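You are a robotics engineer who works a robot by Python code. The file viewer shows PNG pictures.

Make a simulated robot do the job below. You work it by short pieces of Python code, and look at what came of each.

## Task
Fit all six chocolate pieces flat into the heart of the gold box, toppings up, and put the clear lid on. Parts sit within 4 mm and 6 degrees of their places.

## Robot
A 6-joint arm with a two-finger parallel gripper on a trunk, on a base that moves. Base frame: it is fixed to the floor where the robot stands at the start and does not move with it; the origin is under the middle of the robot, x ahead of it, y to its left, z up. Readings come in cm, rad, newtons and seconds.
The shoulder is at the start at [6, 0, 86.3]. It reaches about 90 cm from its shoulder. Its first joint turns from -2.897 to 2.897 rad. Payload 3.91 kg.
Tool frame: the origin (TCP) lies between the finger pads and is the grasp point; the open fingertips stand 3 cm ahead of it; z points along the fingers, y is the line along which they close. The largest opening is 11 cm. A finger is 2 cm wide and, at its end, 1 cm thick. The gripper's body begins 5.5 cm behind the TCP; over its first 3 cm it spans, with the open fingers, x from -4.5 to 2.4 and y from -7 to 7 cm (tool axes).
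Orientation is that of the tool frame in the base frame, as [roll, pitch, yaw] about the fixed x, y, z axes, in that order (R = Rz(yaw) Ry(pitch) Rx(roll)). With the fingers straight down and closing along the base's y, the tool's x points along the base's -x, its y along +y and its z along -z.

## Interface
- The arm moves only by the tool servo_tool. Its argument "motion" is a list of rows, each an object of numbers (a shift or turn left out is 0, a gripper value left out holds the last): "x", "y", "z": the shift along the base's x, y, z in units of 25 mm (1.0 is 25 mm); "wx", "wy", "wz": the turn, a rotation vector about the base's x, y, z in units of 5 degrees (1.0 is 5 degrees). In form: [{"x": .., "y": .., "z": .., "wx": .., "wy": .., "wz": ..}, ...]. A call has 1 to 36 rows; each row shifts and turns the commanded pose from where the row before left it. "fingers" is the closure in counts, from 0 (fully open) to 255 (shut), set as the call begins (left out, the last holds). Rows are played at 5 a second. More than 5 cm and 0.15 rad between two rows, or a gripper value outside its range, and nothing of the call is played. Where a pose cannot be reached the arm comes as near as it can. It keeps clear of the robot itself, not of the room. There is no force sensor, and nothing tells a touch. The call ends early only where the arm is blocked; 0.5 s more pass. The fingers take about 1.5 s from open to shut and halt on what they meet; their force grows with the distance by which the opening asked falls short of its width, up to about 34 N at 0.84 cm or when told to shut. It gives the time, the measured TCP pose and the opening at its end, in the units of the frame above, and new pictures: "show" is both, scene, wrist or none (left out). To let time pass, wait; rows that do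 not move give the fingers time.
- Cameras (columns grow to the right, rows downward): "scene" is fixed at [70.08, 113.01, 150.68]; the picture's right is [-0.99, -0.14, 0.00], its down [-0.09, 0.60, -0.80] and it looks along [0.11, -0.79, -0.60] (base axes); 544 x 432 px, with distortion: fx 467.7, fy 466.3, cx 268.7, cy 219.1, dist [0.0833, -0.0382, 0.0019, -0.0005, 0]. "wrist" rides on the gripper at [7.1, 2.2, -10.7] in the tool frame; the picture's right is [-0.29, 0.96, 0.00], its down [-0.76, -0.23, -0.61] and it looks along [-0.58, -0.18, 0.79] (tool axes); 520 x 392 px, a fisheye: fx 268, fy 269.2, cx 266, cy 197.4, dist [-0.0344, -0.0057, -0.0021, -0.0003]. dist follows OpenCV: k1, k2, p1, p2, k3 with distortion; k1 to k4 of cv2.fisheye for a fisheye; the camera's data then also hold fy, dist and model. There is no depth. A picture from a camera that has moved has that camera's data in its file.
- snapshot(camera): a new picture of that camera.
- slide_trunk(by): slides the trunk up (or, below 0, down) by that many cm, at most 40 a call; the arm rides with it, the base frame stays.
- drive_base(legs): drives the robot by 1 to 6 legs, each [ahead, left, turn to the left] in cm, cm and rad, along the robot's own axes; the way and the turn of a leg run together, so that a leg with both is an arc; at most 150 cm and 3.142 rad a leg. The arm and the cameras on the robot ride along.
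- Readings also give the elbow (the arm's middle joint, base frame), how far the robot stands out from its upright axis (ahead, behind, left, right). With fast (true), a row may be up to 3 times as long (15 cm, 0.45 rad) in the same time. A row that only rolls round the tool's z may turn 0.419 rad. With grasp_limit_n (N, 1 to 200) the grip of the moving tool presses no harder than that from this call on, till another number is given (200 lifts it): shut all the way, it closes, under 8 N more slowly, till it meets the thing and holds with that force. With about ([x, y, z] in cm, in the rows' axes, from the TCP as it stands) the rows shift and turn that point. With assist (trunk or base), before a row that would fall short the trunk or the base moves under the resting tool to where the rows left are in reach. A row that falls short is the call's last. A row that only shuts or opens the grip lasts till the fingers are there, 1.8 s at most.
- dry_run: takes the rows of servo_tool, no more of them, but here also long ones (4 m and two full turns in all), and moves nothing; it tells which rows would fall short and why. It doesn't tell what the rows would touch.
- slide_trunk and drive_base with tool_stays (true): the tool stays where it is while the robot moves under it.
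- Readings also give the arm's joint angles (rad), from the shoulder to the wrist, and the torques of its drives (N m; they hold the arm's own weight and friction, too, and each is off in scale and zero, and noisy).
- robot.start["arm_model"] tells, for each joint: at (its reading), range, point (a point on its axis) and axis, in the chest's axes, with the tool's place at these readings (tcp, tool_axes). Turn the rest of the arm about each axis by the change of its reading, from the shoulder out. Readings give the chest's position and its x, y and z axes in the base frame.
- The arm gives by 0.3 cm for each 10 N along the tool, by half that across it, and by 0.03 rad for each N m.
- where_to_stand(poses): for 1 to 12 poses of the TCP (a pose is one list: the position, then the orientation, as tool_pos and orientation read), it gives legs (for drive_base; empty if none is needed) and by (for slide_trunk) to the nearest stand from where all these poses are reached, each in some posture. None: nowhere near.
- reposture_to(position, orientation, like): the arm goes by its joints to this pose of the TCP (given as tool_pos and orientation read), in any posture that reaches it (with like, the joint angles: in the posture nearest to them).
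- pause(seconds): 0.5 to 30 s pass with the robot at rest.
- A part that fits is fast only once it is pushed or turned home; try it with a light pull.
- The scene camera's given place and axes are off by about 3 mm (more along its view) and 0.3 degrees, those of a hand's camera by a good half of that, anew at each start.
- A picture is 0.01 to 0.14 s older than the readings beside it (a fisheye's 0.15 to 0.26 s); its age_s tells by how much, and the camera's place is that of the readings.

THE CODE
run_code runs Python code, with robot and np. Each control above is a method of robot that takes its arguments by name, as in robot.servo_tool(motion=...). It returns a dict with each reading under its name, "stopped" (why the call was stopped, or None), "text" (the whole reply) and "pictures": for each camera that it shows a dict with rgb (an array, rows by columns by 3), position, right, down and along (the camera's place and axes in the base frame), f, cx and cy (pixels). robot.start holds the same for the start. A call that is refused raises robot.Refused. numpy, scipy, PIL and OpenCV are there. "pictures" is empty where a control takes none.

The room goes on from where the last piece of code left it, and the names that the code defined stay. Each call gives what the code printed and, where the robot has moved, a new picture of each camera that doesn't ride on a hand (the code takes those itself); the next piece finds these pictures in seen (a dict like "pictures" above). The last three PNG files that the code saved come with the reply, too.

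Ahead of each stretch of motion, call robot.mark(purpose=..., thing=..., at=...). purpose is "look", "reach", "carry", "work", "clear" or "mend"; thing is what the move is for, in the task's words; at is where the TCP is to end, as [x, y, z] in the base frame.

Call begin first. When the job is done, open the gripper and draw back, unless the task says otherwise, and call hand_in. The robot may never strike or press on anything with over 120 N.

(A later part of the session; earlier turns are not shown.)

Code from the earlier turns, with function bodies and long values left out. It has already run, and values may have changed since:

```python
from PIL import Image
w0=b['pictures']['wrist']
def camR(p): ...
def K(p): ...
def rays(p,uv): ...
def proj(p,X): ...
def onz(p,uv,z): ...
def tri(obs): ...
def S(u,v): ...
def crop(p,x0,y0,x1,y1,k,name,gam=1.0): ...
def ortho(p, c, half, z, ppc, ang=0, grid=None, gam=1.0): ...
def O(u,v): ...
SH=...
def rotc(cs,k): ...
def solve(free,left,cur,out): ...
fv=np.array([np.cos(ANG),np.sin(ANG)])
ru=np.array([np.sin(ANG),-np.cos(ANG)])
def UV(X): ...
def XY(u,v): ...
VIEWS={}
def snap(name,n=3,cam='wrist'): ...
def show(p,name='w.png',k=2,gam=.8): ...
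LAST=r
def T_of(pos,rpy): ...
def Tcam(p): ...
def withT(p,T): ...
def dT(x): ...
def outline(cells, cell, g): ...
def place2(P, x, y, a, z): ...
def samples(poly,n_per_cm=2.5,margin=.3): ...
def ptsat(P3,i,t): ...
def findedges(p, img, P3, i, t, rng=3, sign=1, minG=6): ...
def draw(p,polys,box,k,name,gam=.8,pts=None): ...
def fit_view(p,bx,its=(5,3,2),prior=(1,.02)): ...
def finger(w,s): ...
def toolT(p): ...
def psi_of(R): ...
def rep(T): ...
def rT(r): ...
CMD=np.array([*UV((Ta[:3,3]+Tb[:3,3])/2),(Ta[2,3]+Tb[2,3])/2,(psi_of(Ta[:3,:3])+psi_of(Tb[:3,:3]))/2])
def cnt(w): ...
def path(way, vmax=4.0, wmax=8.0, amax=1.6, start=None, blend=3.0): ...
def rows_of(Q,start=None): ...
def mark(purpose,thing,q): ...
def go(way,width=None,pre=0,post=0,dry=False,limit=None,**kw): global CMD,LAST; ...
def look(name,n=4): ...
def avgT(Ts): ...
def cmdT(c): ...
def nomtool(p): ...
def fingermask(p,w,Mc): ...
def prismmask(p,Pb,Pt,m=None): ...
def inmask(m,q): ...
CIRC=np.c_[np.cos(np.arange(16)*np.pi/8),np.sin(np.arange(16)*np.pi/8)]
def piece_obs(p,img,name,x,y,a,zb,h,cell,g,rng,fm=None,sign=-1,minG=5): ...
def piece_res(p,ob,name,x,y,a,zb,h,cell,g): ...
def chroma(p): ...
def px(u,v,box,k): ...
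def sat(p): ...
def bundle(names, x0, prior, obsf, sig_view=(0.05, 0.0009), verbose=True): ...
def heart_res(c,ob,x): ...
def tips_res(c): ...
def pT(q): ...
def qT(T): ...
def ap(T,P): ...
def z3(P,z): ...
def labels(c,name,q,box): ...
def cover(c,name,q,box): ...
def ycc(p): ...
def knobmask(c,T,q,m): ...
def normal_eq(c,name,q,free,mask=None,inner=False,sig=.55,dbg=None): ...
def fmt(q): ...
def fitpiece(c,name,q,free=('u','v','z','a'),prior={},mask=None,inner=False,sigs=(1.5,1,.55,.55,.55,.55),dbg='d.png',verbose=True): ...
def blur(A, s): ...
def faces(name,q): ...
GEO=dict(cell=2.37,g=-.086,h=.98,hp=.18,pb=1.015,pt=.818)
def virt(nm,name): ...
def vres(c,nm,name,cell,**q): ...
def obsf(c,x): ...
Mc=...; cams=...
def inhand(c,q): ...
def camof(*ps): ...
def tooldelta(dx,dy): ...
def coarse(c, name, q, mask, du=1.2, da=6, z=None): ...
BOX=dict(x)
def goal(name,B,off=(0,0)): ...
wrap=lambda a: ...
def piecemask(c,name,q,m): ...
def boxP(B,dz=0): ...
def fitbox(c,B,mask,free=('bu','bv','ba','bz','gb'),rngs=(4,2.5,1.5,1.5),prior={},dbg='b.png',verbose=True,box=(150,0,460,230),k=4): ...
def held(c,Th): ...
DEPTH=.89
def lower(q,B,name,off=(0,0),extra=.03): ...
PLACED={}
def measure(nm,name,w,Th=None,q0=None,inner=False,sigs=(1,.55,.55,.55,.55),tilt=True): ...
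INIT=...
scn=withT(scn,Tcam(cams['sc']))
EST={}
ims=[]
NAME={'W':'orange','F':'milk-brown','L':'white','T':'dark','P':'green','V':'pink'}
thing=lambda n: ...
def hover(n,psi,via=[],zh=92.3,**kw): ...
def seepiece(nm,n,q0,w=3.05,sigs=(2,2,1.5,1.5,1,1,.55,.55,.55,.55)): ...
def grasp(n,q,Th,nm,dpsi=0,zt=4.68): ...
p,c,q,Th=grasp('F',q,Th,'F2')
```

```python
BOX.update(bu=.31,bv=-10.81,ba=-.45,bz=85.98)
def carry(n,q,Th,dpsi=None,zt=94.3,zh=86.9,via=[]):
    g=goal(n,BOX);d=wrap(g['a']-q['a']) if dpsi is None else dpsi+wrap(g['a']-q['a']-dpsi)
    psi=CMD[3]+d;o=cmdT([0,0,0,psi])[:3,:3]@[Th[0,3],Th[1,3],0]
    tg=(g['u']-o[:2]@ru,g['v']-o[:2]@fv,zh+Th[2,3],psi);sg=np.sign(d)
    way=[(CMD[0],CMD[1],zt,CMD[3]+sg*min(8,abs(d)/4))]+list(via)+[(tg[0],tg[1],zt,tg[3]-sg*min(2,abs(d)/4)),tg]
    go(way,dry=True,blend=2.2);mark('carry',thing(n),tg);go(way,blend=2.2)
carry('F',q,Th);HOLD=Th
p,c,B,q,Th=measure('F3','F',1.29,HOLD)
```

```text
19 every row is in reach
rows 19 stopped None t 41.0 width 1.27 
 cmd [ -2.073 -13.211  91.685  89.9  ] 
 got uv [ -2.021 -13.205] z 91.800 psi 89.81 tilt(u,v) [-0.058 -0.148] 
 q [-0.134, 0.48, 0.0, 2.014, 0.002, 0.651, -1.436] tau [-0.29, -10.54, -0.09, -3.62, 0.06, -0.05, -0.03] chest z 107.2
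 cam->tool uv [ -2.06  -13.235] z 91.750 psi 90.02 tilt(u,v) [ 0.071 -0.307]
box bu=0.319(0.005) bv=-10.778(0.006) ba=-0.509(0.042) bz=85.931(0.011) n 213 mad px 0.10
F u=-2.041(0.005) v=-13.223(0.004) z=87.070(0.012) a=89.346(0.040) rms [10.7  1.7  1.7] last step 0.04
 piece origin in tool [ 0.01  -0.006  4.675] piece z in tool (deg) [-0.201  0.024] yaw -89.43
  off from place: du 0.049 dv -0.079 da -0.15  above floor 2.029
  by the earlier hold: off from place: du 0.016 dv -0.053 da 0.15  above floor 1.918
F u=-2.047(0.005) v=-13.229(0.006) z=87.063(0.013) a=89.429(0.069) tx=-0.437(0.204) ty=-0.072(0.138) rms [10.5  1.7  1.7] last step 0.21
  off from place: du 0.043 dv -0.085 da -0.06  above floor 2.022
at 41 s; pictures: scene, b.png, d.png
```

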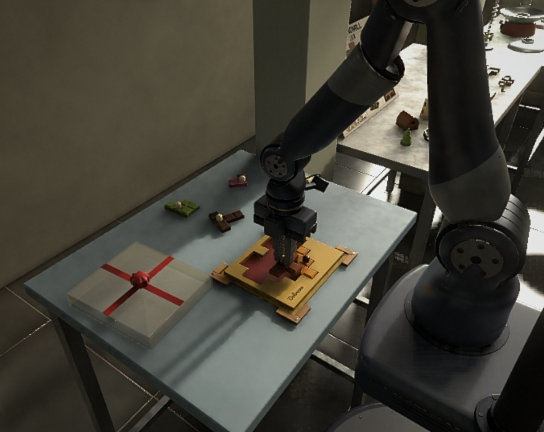

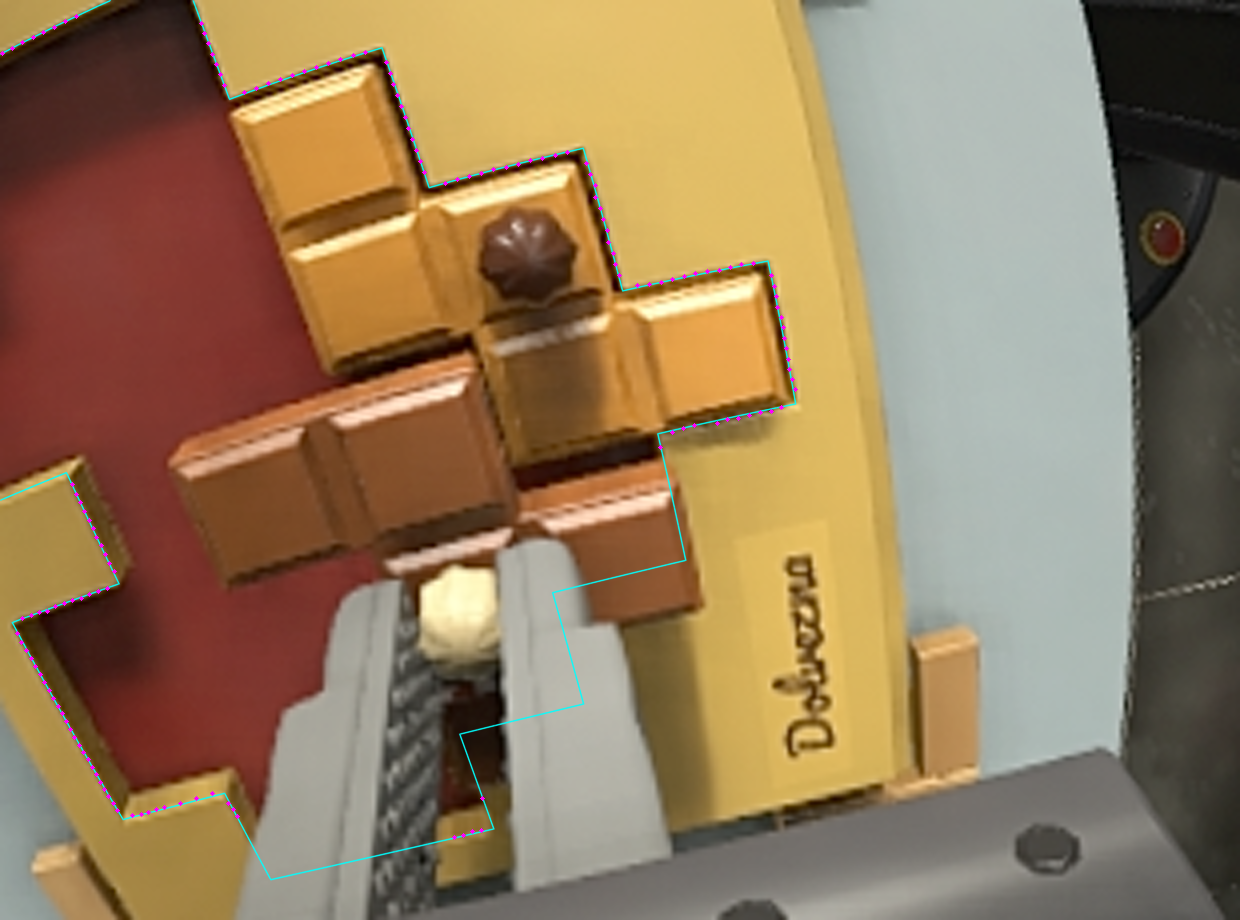

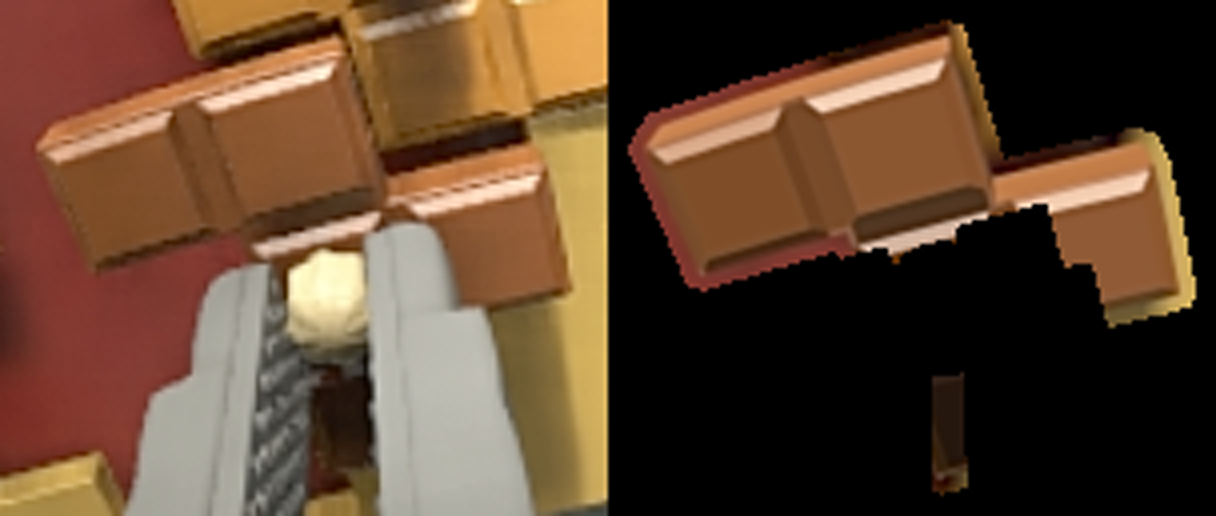

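```python
def placed_off(c,B,w,skip=None,mask=None):
    for n,qq in PLACED.items():
        if n==skip: continue
        m=fingermask(c,w,Mc) if mask is None else mask.copy()
        for k,q2 in PLACED.items():
            if k!=n: knobmask(c,pT(q2),GEO,m)
        try:
            g=goal(n,B);r=fitpiece(c,n,{**g,'z':B['bz']-DEPTH},free=('u','v','a'),mask=m,inner=True,sigs=(1,1,.55,.55,.55),dbg=None,verbose=False)
            print('  %s: du %.3f dv %.3f da %.2f'%(n,r['u']-g['u'],r['v']-g['v'],wrap(r['a']-g['a'])))
        except Exception as e: print('  ',n,'not seen')
placed_off(c,B,1.29,mask=piecemask(c,'F',q,fingermask(c,1.29,Mc)))
def setdown(n,q,B,Th,nm,off=(0,0),w=3.2,rise=93.2):
    way=lower(q,B,n,off,extra=.08);mark('carry',thing(n),way[-1]);go(way,blend=.2,vmax=.5,amax=.3)
    p,c,B,q,Th=measure(nm+'a',n,1.29,Th,inner=True,tilt=False)
    if q['z']-B['bz']+DEPTH>.3: print('NOT SEATED');return p,c,B,q,Th
    tg=(CMD[0],CMD[1],rise,CMD[3]);mark('clear',thing(n),tg);go([tg],width=w,pre=2)
    p,c,B,q,Th=measure(nm+'b',n,w-.15,q0={**q,'z':85.1,'tx':0,'ty':0},inner=True);PLACED[n]={**q,'z':85.1}
    placed_off(c,B,w-.15)
    return p,c,B,q,Th
p,c,B,q,Th=setdown('F',q,B,Th,'F4',off=(-.03,0))
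```

```text
W: du -0.080 dv 0.061 da 0.21
shift [-0.079  0.08  -2.109  0.145]
rows 6 stopped None t 42.4 width 1.27 
 cmd [ -2.151 -13.132  89.576  90.045] 
 got uv [ -2.135 -13.05 ] z 89.730 psi 89.81 tilt(u,v) [-0.058 -0.148] 
 q [-0.136, 0.539, 0.0, 2.018, 0.002, 0.586, -1.436] tau [-0.7, -9.66, 0.04, -3.35, -0.19, -0.27, 0.04] chest z 107.21
 cam->tool uv [ -2.042 -13.169] z 89.821 psi 89.92 tilt(u,v) [ 0.029 -0.137]
box bu=0.261(0.004) bv=-10.718(0.005) ba=-0.479(0.037) bz=85.923(0.010) n 216 mad px 0.10
F u=-2.098(0.006) v=-13.114(0.006) z=85.043(0.016) a=89.279(0.055) rms [10.3  1.7  1.4] last step 0.32
 piece origin in tool [ 0.012 -0.011  4.666] piece z in tool (deg) [-0.201  0.024] yaw -89.35
  off from place: du 0.048 dv -0.029 da -0.24  above floor 0.010
  by the earlier hold: off from place: du 0.046 dv -0.033 da -0.16  above floor 0.001
rows 5 stopped None t 44.2 width 3.19 
 cmd [ -2.151 -13.132  93.2    90.045] 
 got uv [ -2.216 -13.025] z 93.190 psi 89.81 tilt(u,v) [-0.058 -0.148] 
 q [-0.136, 0.442, 0.0, 2.002, 0.0, 0.703, -1.435] tau [-0.33, -9.84, -0.09, -4.16, 0.06, 0.02, -0.02] chest z 107.2
 cam->tool uv [ -2.199 -13.106] z 93.151 psi 89.93 tilt(u,v) [ 0.154 -0.257]
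box bu=0.123(0.005) bv=-10.776(0.006) ba=-0.430(0.041) bz=86.253(0.012) n 237 mad px 0.11
F u=-2.309(0.012) v=-13.030(0.008) z=85.011(0.039) a=88.819(0.109) rms [16.7  1.7  1.4] last step 2.36
 piece origin in tool [-0.124 -0.077  8.169] piece z in tool (deg) [0.032 0.135] yaw -88.89
  off from place: du -0.027 dv 0.115 da -0.75  above floor -0.352
F u=-2.270(0.010) v=-13.046(0.008) z=85.285(0.020) a=88.757(0.089) tx=1.196(0.329) ty=0.791(0.237) rms [9.5 1.7 1.5] last step 0.63
  off from place: du 0.012 dv 0.099 da -0.81  above floor -0.078
  W: du -0.057 dv 0.049 da -0.34
  F: du 0.057 dv 0.051 da -0.47
at 44 s; pictures: scene, b.png, d.png
```

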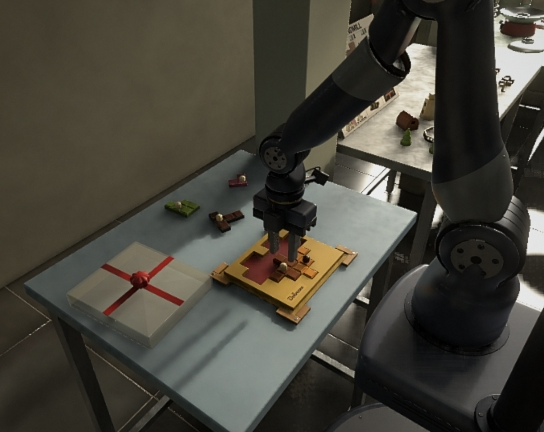

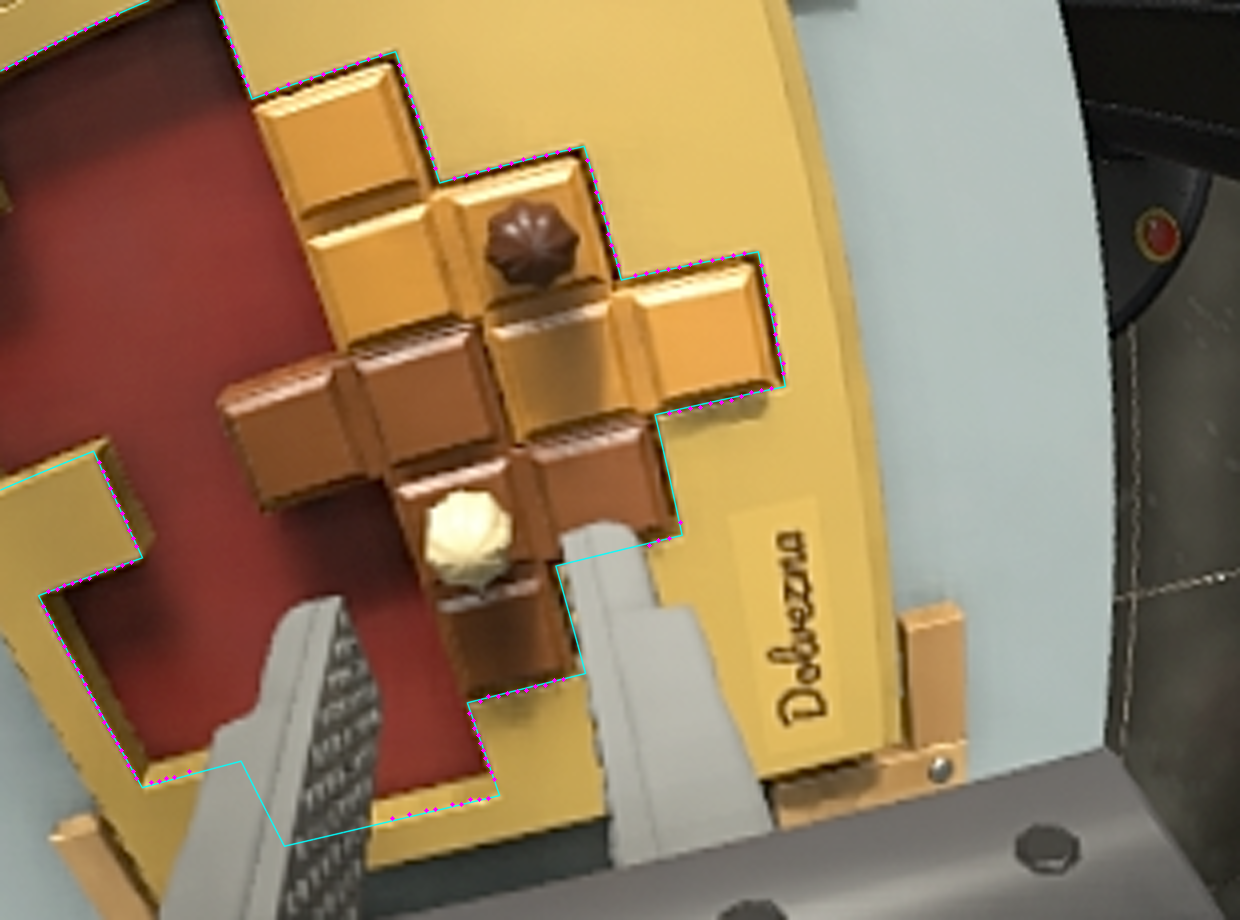

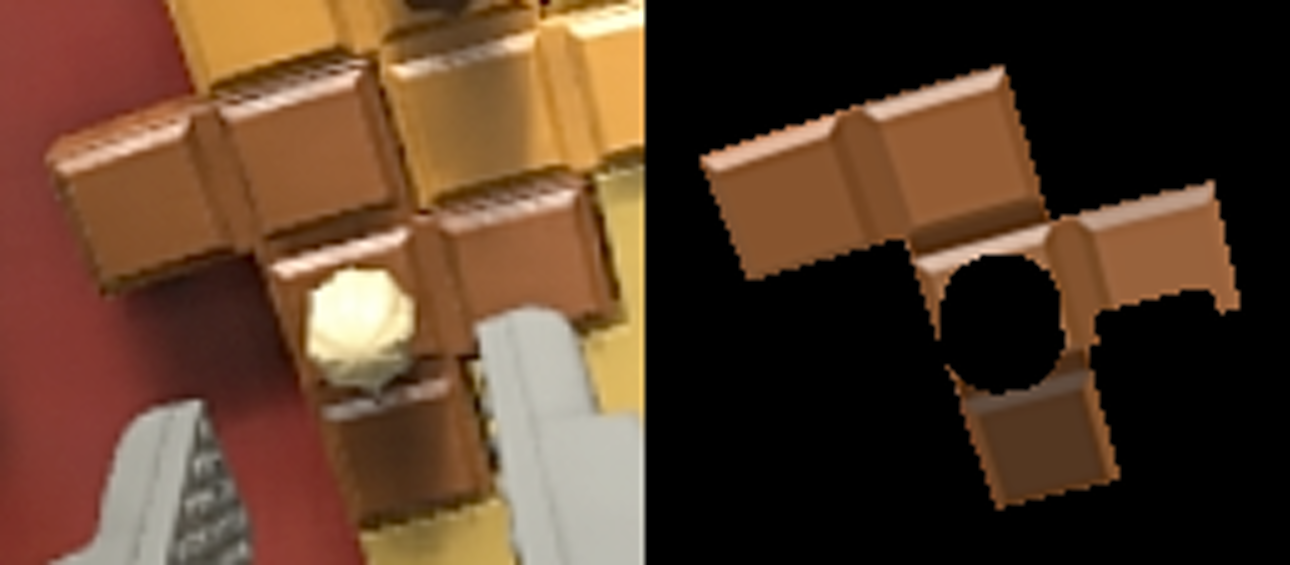

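```python
PLACED['F']={**GEO,**goal('F',BOX),'z':85.1}
hover('T',66.7,via=[(1,-2,94,78)])
p,c,q,Th=seepiece('T1','T',EST['T']);crop(p,150,20,400,230,5,'w.png',.6)
```

```text
9 every row is in reach
rows 9 stopped None t 46.5 width 3.19 
 cmd [ 3.488  8.333 92.3   66.7  ] 
 got uv [3.378 8.433] z 92.350 psi 66.67 tilt(u,v) [-0.171  0.037] 
 q [0.024, 0.876, 0.0, 1.241, 0.003, 1.023, -1.19] tau [-1.09, -18.83, -0.05, -5.68, -0.03, -0.04, -0.02] chest z 107.2
 cam->tool uv [3.533 8.421] z 92.221 psi 66.61 tilt(u,v) [-0.102  0.013]
T u=3.447(0.003) v=8.510(0.004) z=84.797(0.011) a=-23.321(0.041) rms [8.2 0.7 0.5] last step 0.11
 piece origin in tool [-0.052 -0.1    7.494] piece z in tool (deg) [-0.09   0.021] yaw -0.02
at 46 s; pictures: scene, d.png, w.png
```

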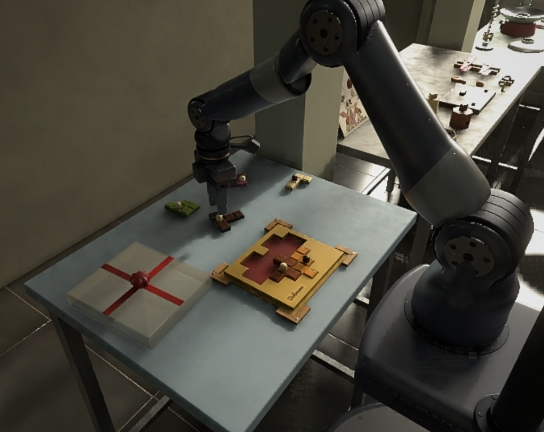

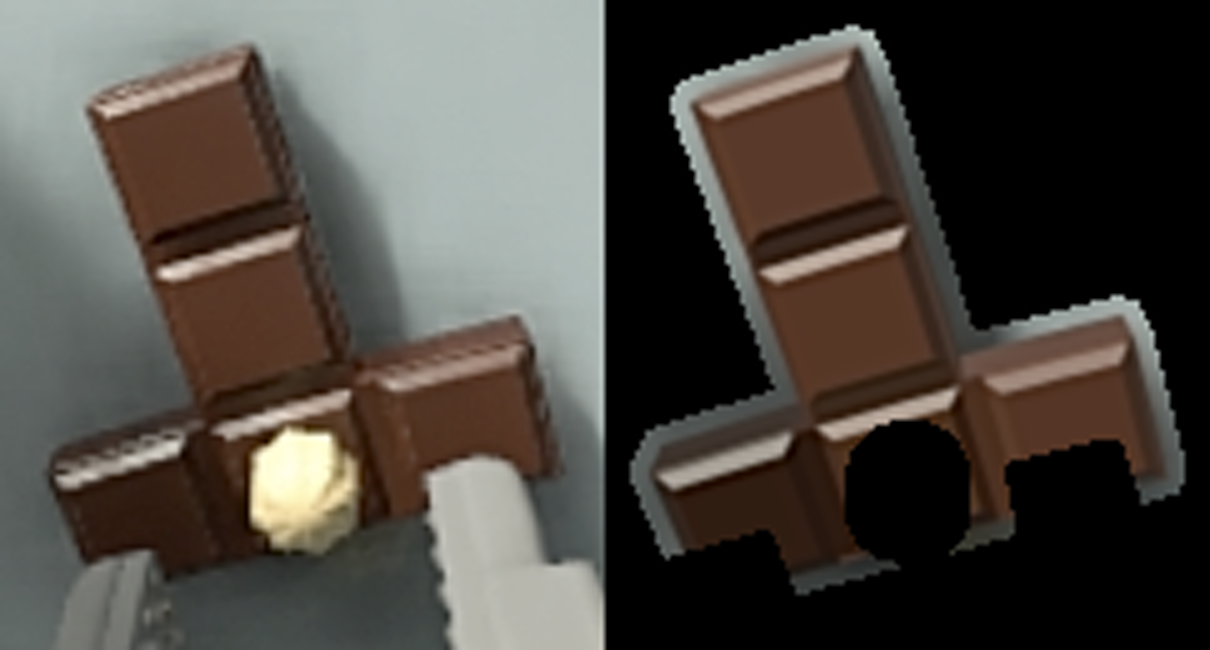

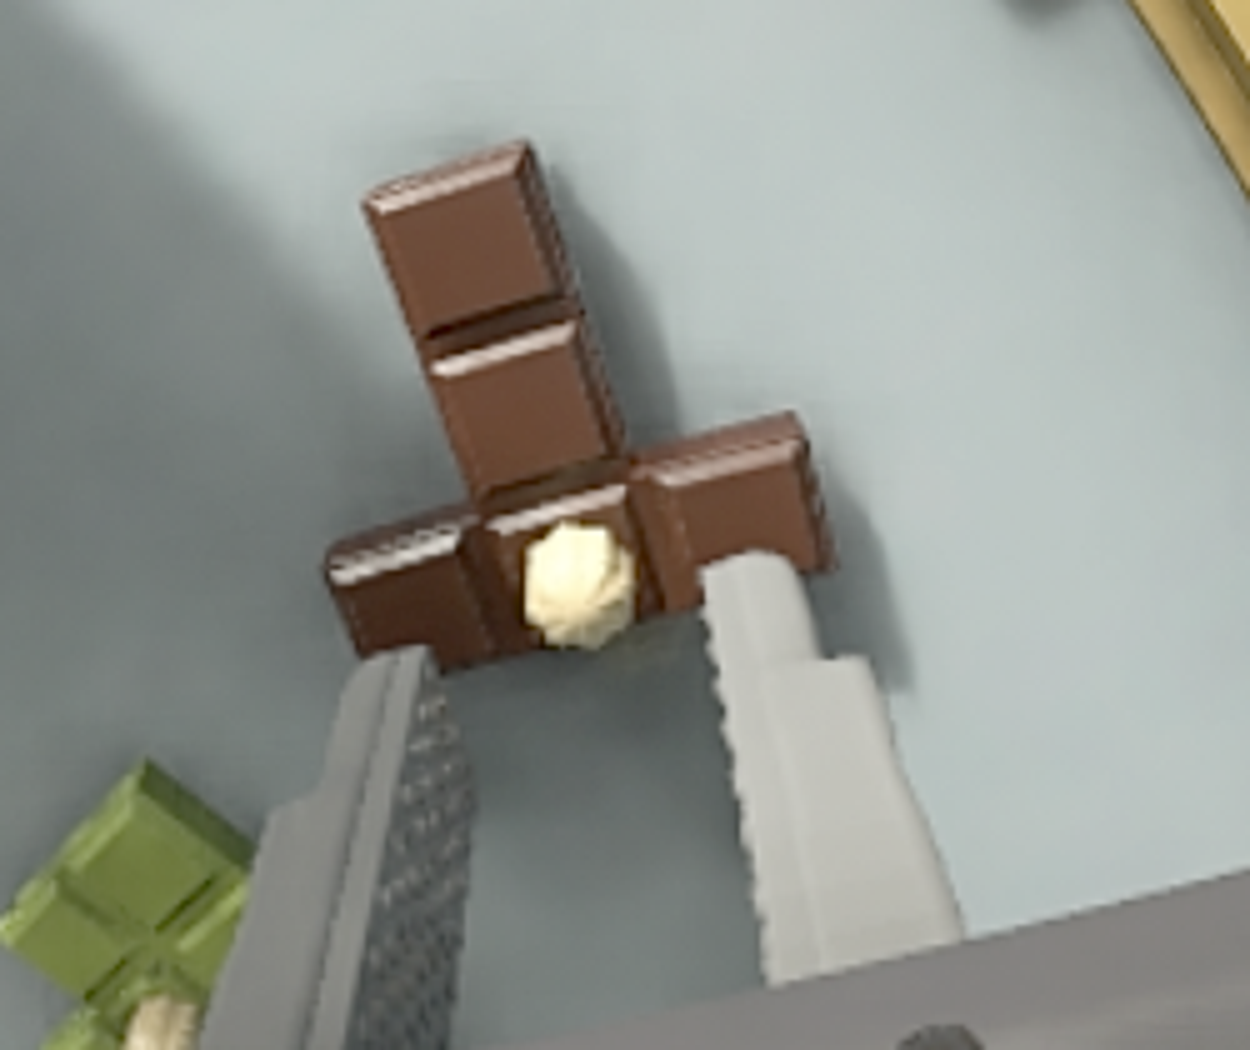

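```python
p,c,q,Th=grasp('T',q,Th,'T2',zt=4.65)
if LAST['width']<1.6 and LAST['width']>1.0:
    carry('T',q,Th);HOLD=Th
    p,c,B,q,Th=measure('T3','T',1.29,HOLD)
    placed_off(c,B,1.29,mask=piecemask(c,'T',q,fingermask(c,1.29,Mc)))
```

```text
rows 5 stopped None t 47.9 width 3.19 
 cmd [ 3.48   8.445 89.456 66.7  ] 
 got uv [3.591 8.521] z 89.480 psi 66.67 tilt(u,v) [-0.122  0.152] 
 q [0.026, 0.927, 0.0, 1.244, 0.005, 0.967, -1.192] tau [-0.95, -18.72, -0.01, -5.94, 0.01, 0.13, 0.06] chest z 107.2
 cam->tool uv [3.656 8.516] z 89.404 psi 66.73 tilt(u,v) [-0.124  0.025]
T u=3.328(0.008) v=8.489(0.009) z=84.420(0.025) a=-22.974(0.106) rms [22.   1.4  1. ] last step 0.56
 piece origin in tool [-0.217  0.104  5.028] piece z in tool (deg) [-0.099 -0.022] yaw -0.33
NOT CLOSED
at 48 s; pictures: scene, d.png
```

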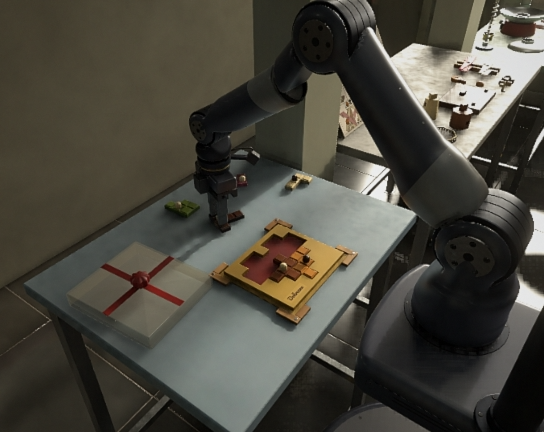

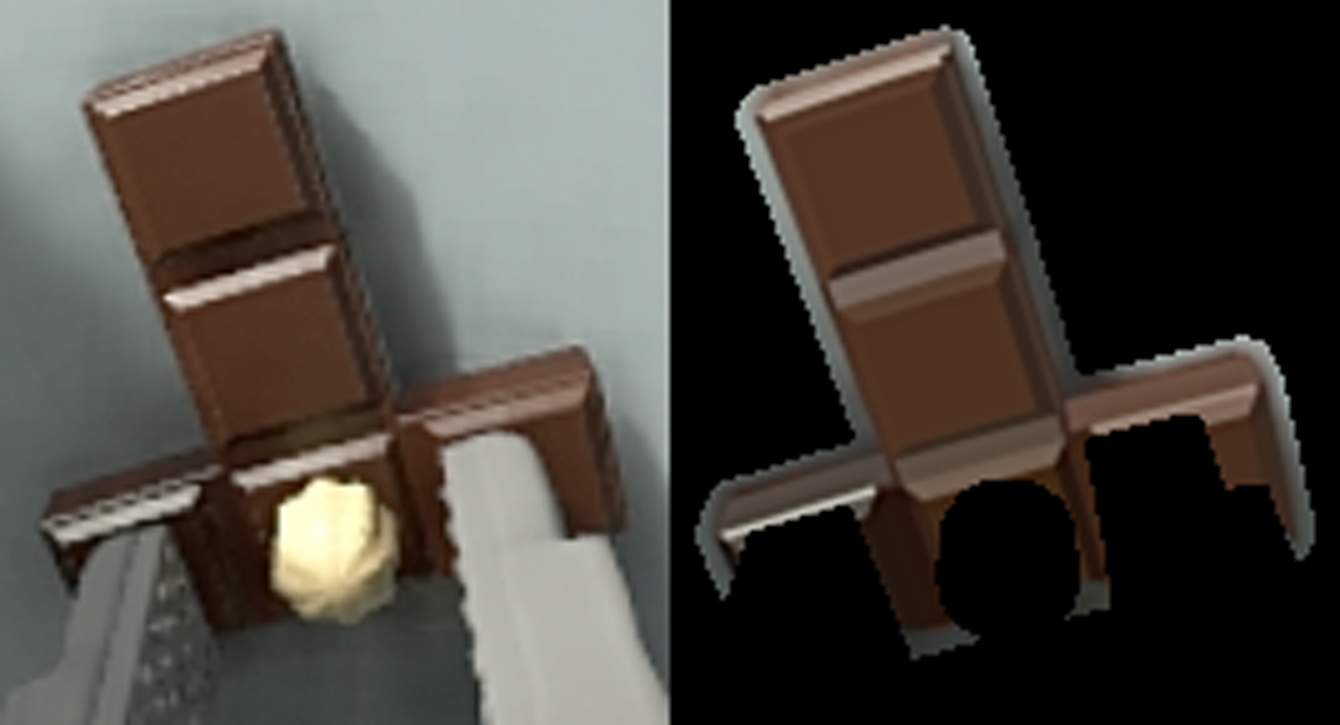

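```python
_fit=fitpiece
def fitpiece(c,name,q,free=('u','v','z','a'),prior={},mask=None,inner=False,sigs=(1.5,1,.55,.55,.55,.55),dbg='d.png',verbose=True,multi=True):
    q={**GEO,**q}
    if multi and len(free)<=4:
        cand=[]
        for du in(-.2,-.1,0,.1,.2):
            for dv in(-.2,-.1,0,.1,.2):
                qq={**q,'u':q['u']+du,'v':q['v']+dv}
                cand.append((np.linalg.norm(normal_eq(c,name,qq,('a',),mask,inner,.55)[2]),du,dv))
        cand.sort();res=[]
        starts=[({**q,'u':q['u']+du,'v':q['v']+dv},(.8,.55,.55,.55,.55)) for _,du,dv in cand[:2]]+[(q,sigs)]
        for q0,sg in starts:
            r=_fit(c,name,q0,free,prior,mask,inner,sg,None,False);res.append((np.linalg.norm(normal_eq(c,name,r,('a',),mask,inner,.55)[2]),r))
        q=min(res,key=lambda t:t[0])[1];sigs=(.55,)*3
    return _fit(c,name,q,free,prior,mask,inner,sigs,dbg,verbose)
q=fitpiece(c,'T',dict(u=3.5,v=8.5,z=84.75,a=-23.3),mask=fingermask(p,3.05,Mc));Th=inhand(c,q)
```

```text
T u=3.523(0.003) v=8.382(0.004) z=84.641(0.009) a=-23.306(0.045) rms [9.6 0.8 0.6] last step 0.02
 piece origin in tool [0.005 0.125 4.805] piece z in tool (deg) [-0.099 -0.022] yaw 0.01
at 48 s; pictures: d.png
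```

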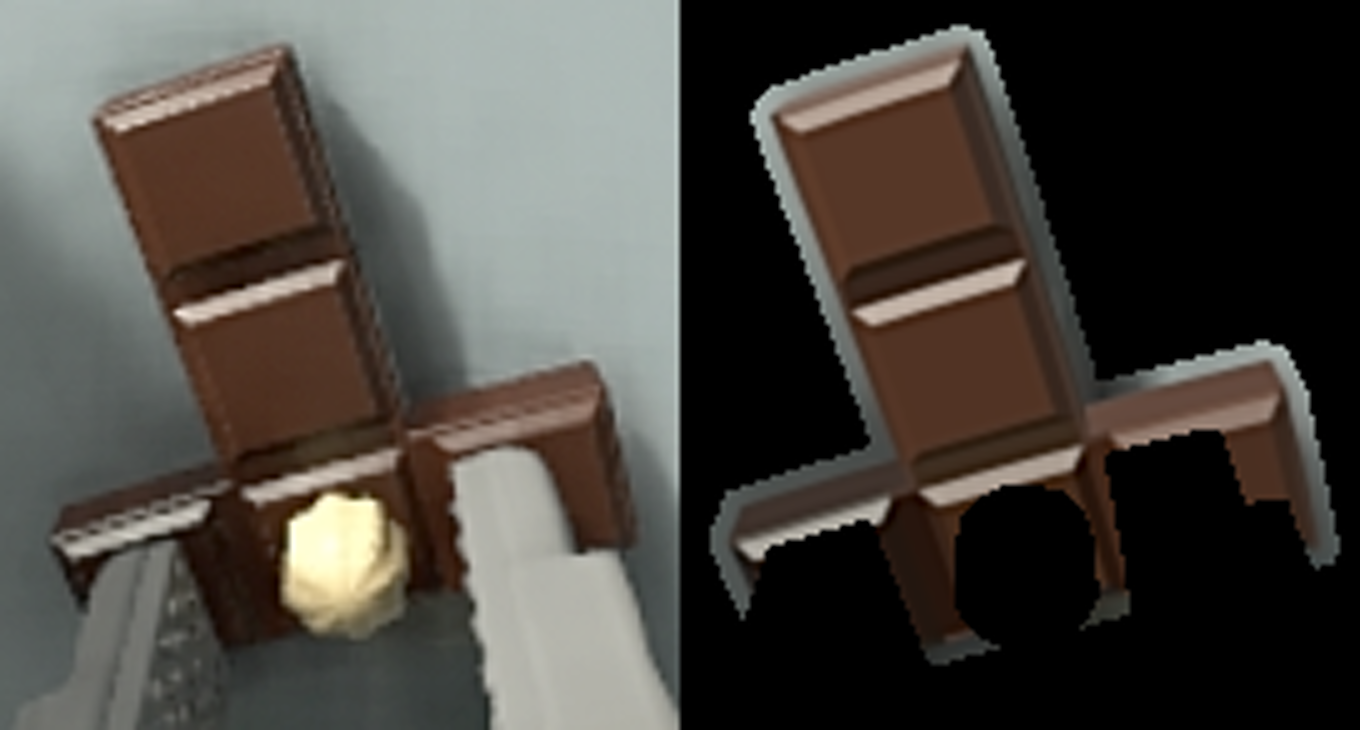

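```python
go([],width=0,post=1,limit=18)
p,c,q,Th=seepiece('T2b','T',q,w=1.29,sigs=(1.5,1,.55,.55,.55,.55))
if 1.0<LAST['width']<1.6:
    carry('T',q,Th);HOLD=Th
    p,c,B,q,Th=measure('T3','T',1.29,HOLD)
    placed_off(c,B,1.29,mask=piecemask(c,'T',q,fingermask(c,1.29,Mc)))
```

```text
rows 1 stopped None t 49.2 width 1.28 
 cmd [ 3.48   8.445 89.456 66.7  ] 
 got uv [3.587 8.53 ] z 89.530 psi 66.67 tilt(u,v) [-0.134 -0.166] 
 q [0.026, 0.929, 0.0, 1.241, 0.002, 0.974, -1.19] tau [-0.47, -17.7, 0.0, -5.59, -0.12, 0.04, 0.01] chest z 107.2
 cam->tool uv [3.521 8.56 ] z 89.457 psi 66.70 tilt(u,v) [ 0.004 -0.15 ]
T u=3.544(0.003) v=8.541(0.004) z=84.692(0.009) a=-24.460(0.042) rms [9.1 0.9 0.7] last step 0.02
 piece origin in tool [ 0.002 -0.042  4.789] piece z in tool (deg) [0.002 0.114] yaw 1.15
23 every row is in reach
rows 23 stopped None t 54.4 width 1.28 
 cmd [  2.718  -8.4    91.689 -89.29 ] 
 got uv [ 2.598 -8.433] z 91.620 psi -89.47 tilt(u,v) [0.113 0.207] 
 q [0.012, 0.56, 0.0, 1.871, -0.003, 0.707, 1.552] tau [-0.55, -12.74, 0.01, -4.21, 0.13, -0.06, 0.01] chest z 107.2
 cam->tool uv [ 2.597 -8.371] z 91.661 psi -89.54 tilt(u,v) [-0.086  0.215]
box bu=0.324(0.006) bv=-10.867(0.007) ba=-0.952(0.043) bz=85.986(0.013) n 192 mad px 0.11
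T u=2.656(0.005) v=-8.411(0.003) z=86.865(0.012) a=179.585(0.054) rms [7.9 1.  1. ] last step 0.13
 piece origin in tool [-0.018 -0.021  4.791] piece z in tool (deg) [0.002 0.114] yaw 0.98
  off from place: du -0.095 dv 0.109 da 0.54  above floor 1.770
  by the earlier hold: off from place: du -0.115 dv 0.089 da 0.37  above floor 1.772
T u=2.675(0.008) v=-8.416(0.004) z=86.862(0.012) a=179.639(0.086) tx=-0.245(0.197) ty=-0.972(0.303) rms [7.9 1.  1. ] last step 0.08
  off from place: du -0.076 dv 0.104 da 0.59  above floor 1.766
  W: du -0.052 dv 0.066 da -0.29
  F: du 0.055 dv 0.044 da -0.33
at 54 s; pictures: scene, b.png, d.png
```

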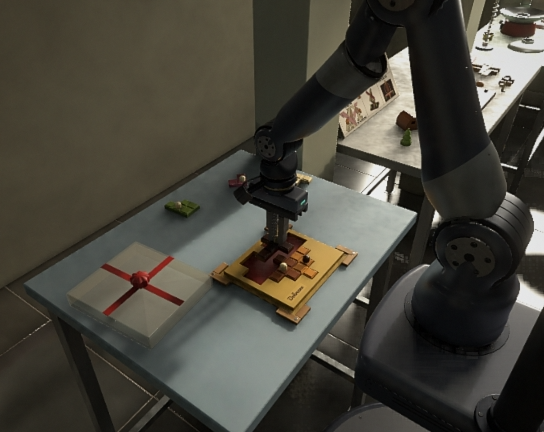

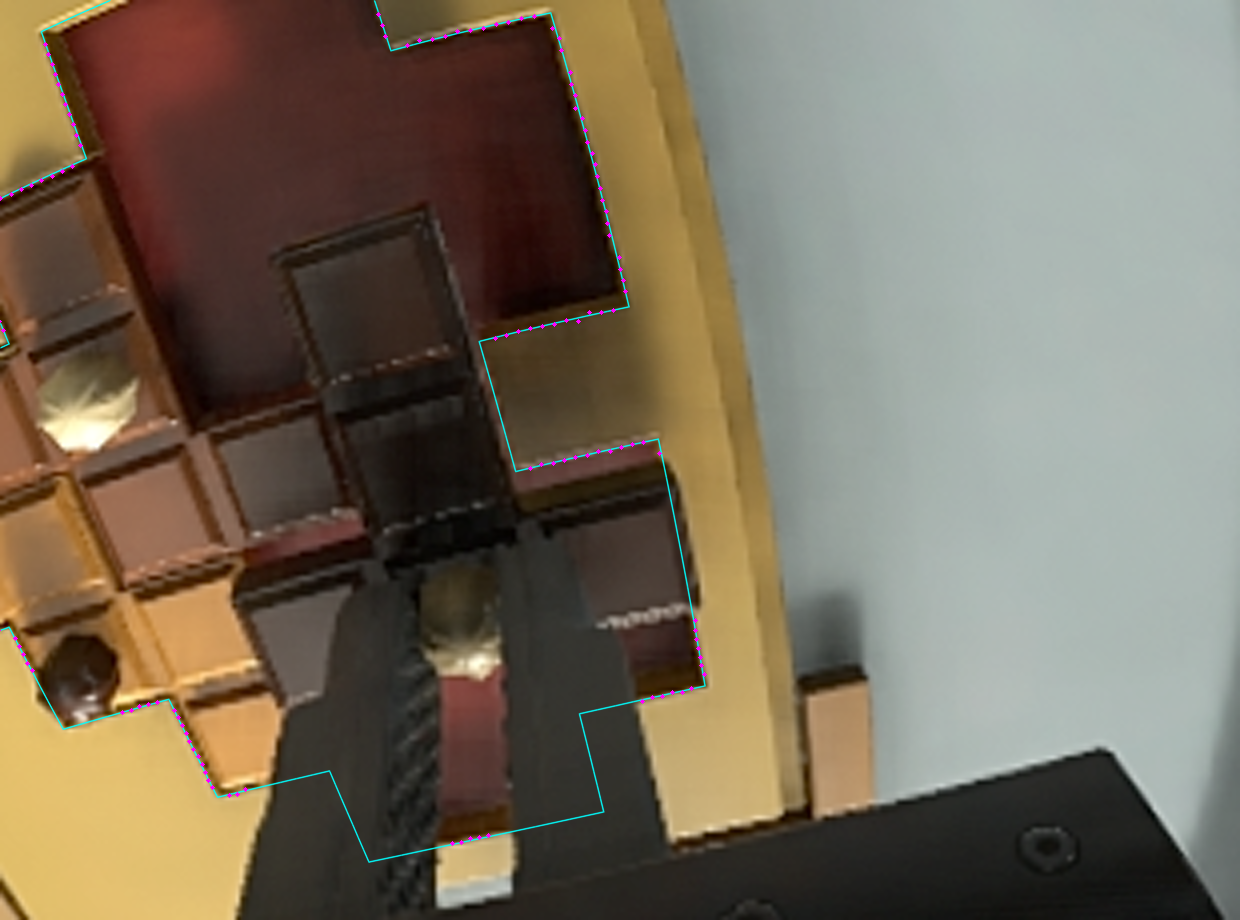

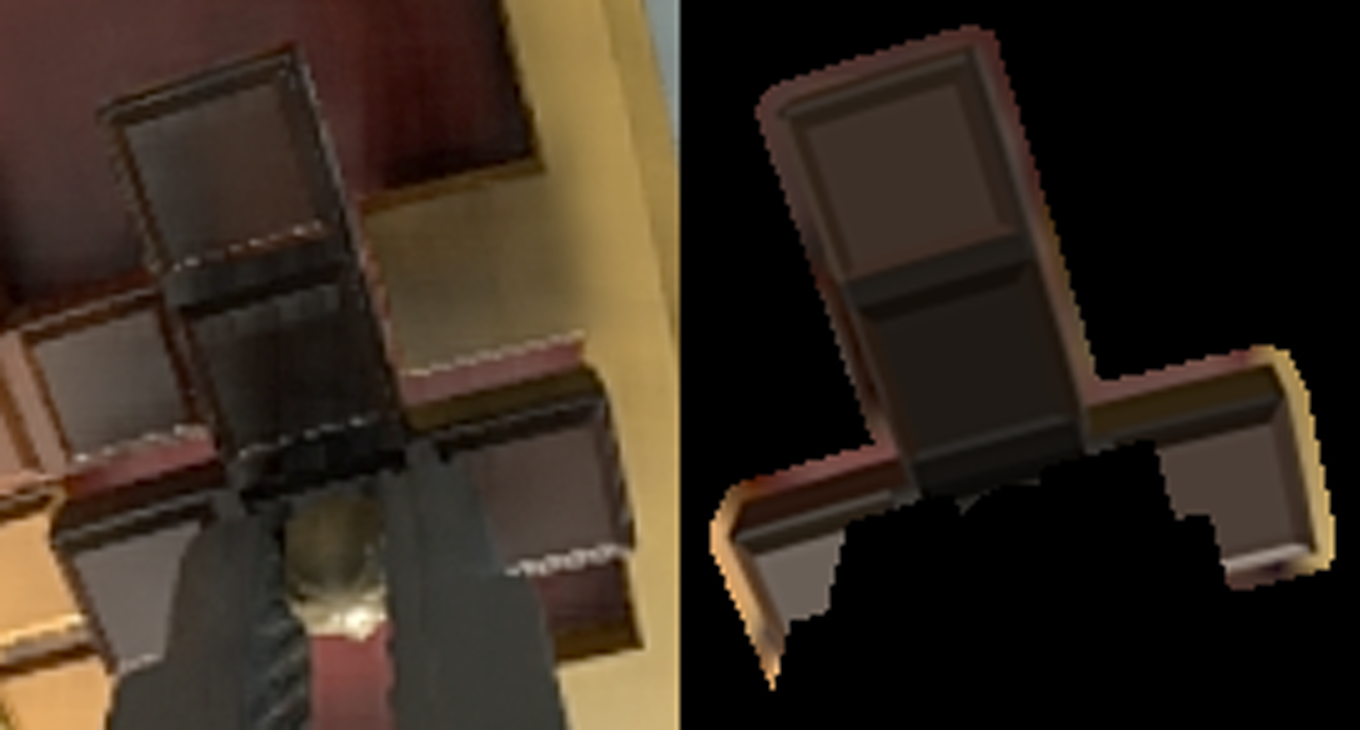

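```python
qa={**q,'u':q['u']-.008,'v':q['v']-.008,'a':q['a']-.06}
p,c,B,q,Th=setdown('T',qa,B,Th,'T4',off=(.02,.015))
```

```text
shift [ 0.123 -0.087 -1.85  -0.478]
rows 6 stopped None t 55.9 width 1.28 
 cmd [  2.841  -8.486  89.839 -89.768] 
 got uv [ 2.656 -8.459] z 89.900 psi -89.88 tilt(u,v) [0.401 0.035] 
 q [0.014, 0.606, 0.0, 1.878, -0.007, 0.656, 1.56] tau [-0.27, -12.26, 0.01, -4.17, 0.11, 0.11, -0.02] chest z 107.2
 cam->tool uv [ 2.63 -8.61] z 89.978 psi -89.92 tilt(u,v) [ 0.13 -0.05]
box bu=0.334(0.006) bv=-10.898(0.005) ba=-0.623(0.041) bz=85.976(0.010) n 168 mad px 0.10
T u=2.730(0.008) v=-8.549(0.006) z=85.113(0.018) a=179.116(0.058) rms [5.7 0.9 0.6] last step 0.11
 piece origin in tool [-0.007 -0.029  4.793] piece z in tool (deg) [0.002 0.114] yaw 1.03
  off from place: du -0.016 dv -0.011 da -0.26  above floor 0.027
  by the earlier hold: off from place: du -0.006 dv -0.003 da -0.21  above floor 0.029
rows 5 stopped None t 57.8 width 3.17 
 cmd [  2.841  -8.486  93.2   -89.768] 
 got uv [ 2.701 -8.199] z 93.130 psi -89.88 tilt(u,v) [0.401 0.035] 
 q [0.012, 0.524, 0.0, 1.862, -0.007, 0.757, 1.56] tau [-1.08, -11.61, -0.06, -4.65, 0.02, 0.07, 0.06] chest z 107.2
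 cam->tool uv [ 2.669 -8.372] z 93.299 psi -89.84 tilt(u,v) [0.246 0.045]
box bu=0.344(0.006) bv=-10.727(0.006) ba=-0.618(0.051) bz=86.063(0.013) n 204 mad px 0.20
T u=2.747(0.006) v=-8.369(0.004) z=85.162(0.019) a=179.163(0.076) rms [6.4 0.8 0.6] last step 0.01
 piece origin in tool [ 0.02  -0.021  8.048] piece z in tool (deg) [-0.216  0.026] yaw 1.01
  off from place: du -0.010 dv -0.003 da -0.22  above floor -0.011
T u=2.750(0.013) v=-8.370(0.007) z=85.166(0.020) a=179.144(0.095) tx=-0.109(0.299) ty=-0.176(0.361) rms [6.4 0.8 0.6] last step 0.16
  off from place: du -0.007 dv -0.004 da -0.24  above floor -0.007
  W: du -0.041 dv 0.034 da -0.32
  F: du 0.036 dv 0.050 da -0.18
  T: du -0.014 dv -0.002 da -0.22
at 58 s; pictures: scene, b.png, d.png
```

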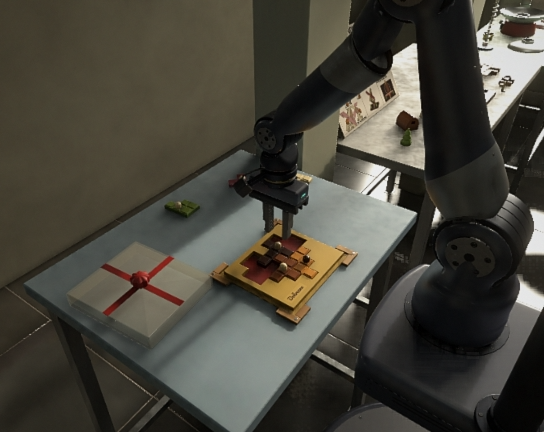

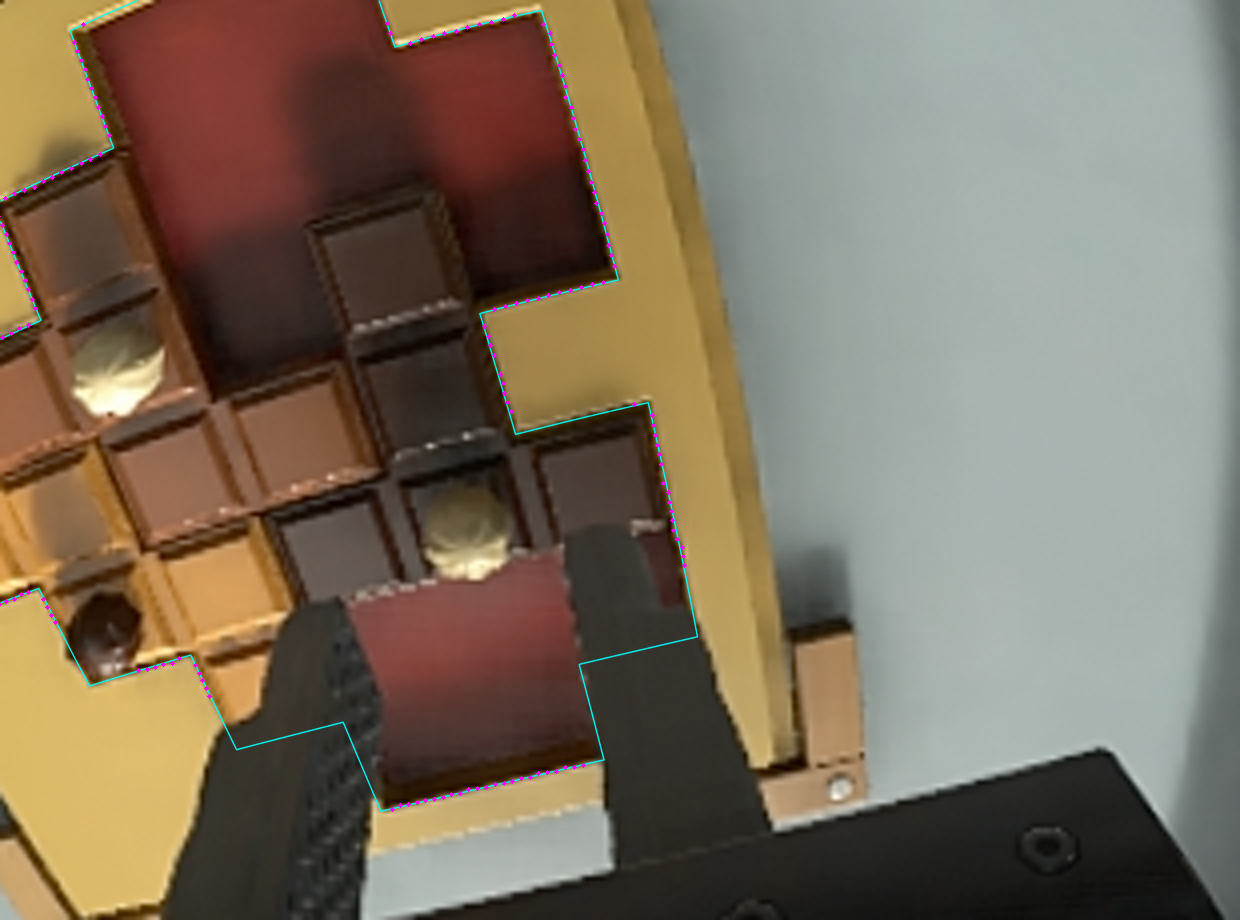

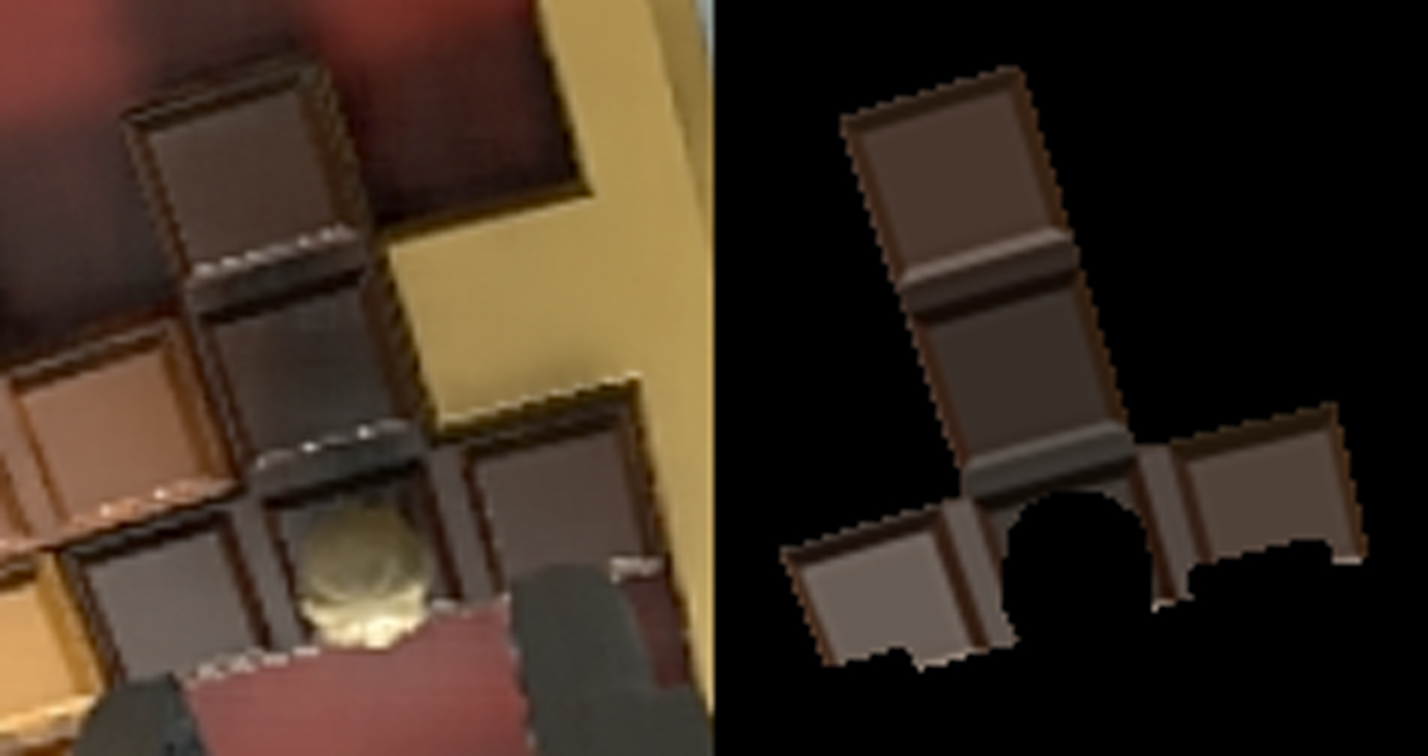

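```python
PLACED['T']={**GEO,**goal('T',BOX),'z':85.1}
def plan(c,uv):
    d=rays(c,[uv])[0];return UV(c['position']),np.array([d[:2]@ru,d[:2]@fv])
def cross2(a,b):
    t=np.linalg.solve(np.c_[a[1],-b[1]],b[0]-a[0]);return a[0]+a[1]*t[0]
A=plan(cams['sc'],S(1058,140))
for uv in(px(238,752,(80,90),6),px(160,900,(80,90),6)): print(cross2(A,plan(cams['a1'],uv)))
print(cross2(A,plan(w0,(552/2,228/2))),cross2(A,plan(w0,(572/2,420/2))))
EST['L']['a']=8.3
tg=(EST['L']['u'],EST['L']['v'],92.3,-81.7);T=cmdT(tg)
print(UV(ap(T,[[x_,y_,0] for x_ in(-4.5,2.4) for y_ in(-7,7)])))
crop(seen['scene'],215,110,355,260,7,'sc.png',.5)
```

```text
[671.738 381.288]
[-1417.541  -851.833]
[36.564  6.399] [36.375  6.288]
[[33.233 -2.812]
 [31.212 11.042]
 [26.405 -3.808]
 [24.384 10.046]]
at 58 s; pictures: sc.png
```

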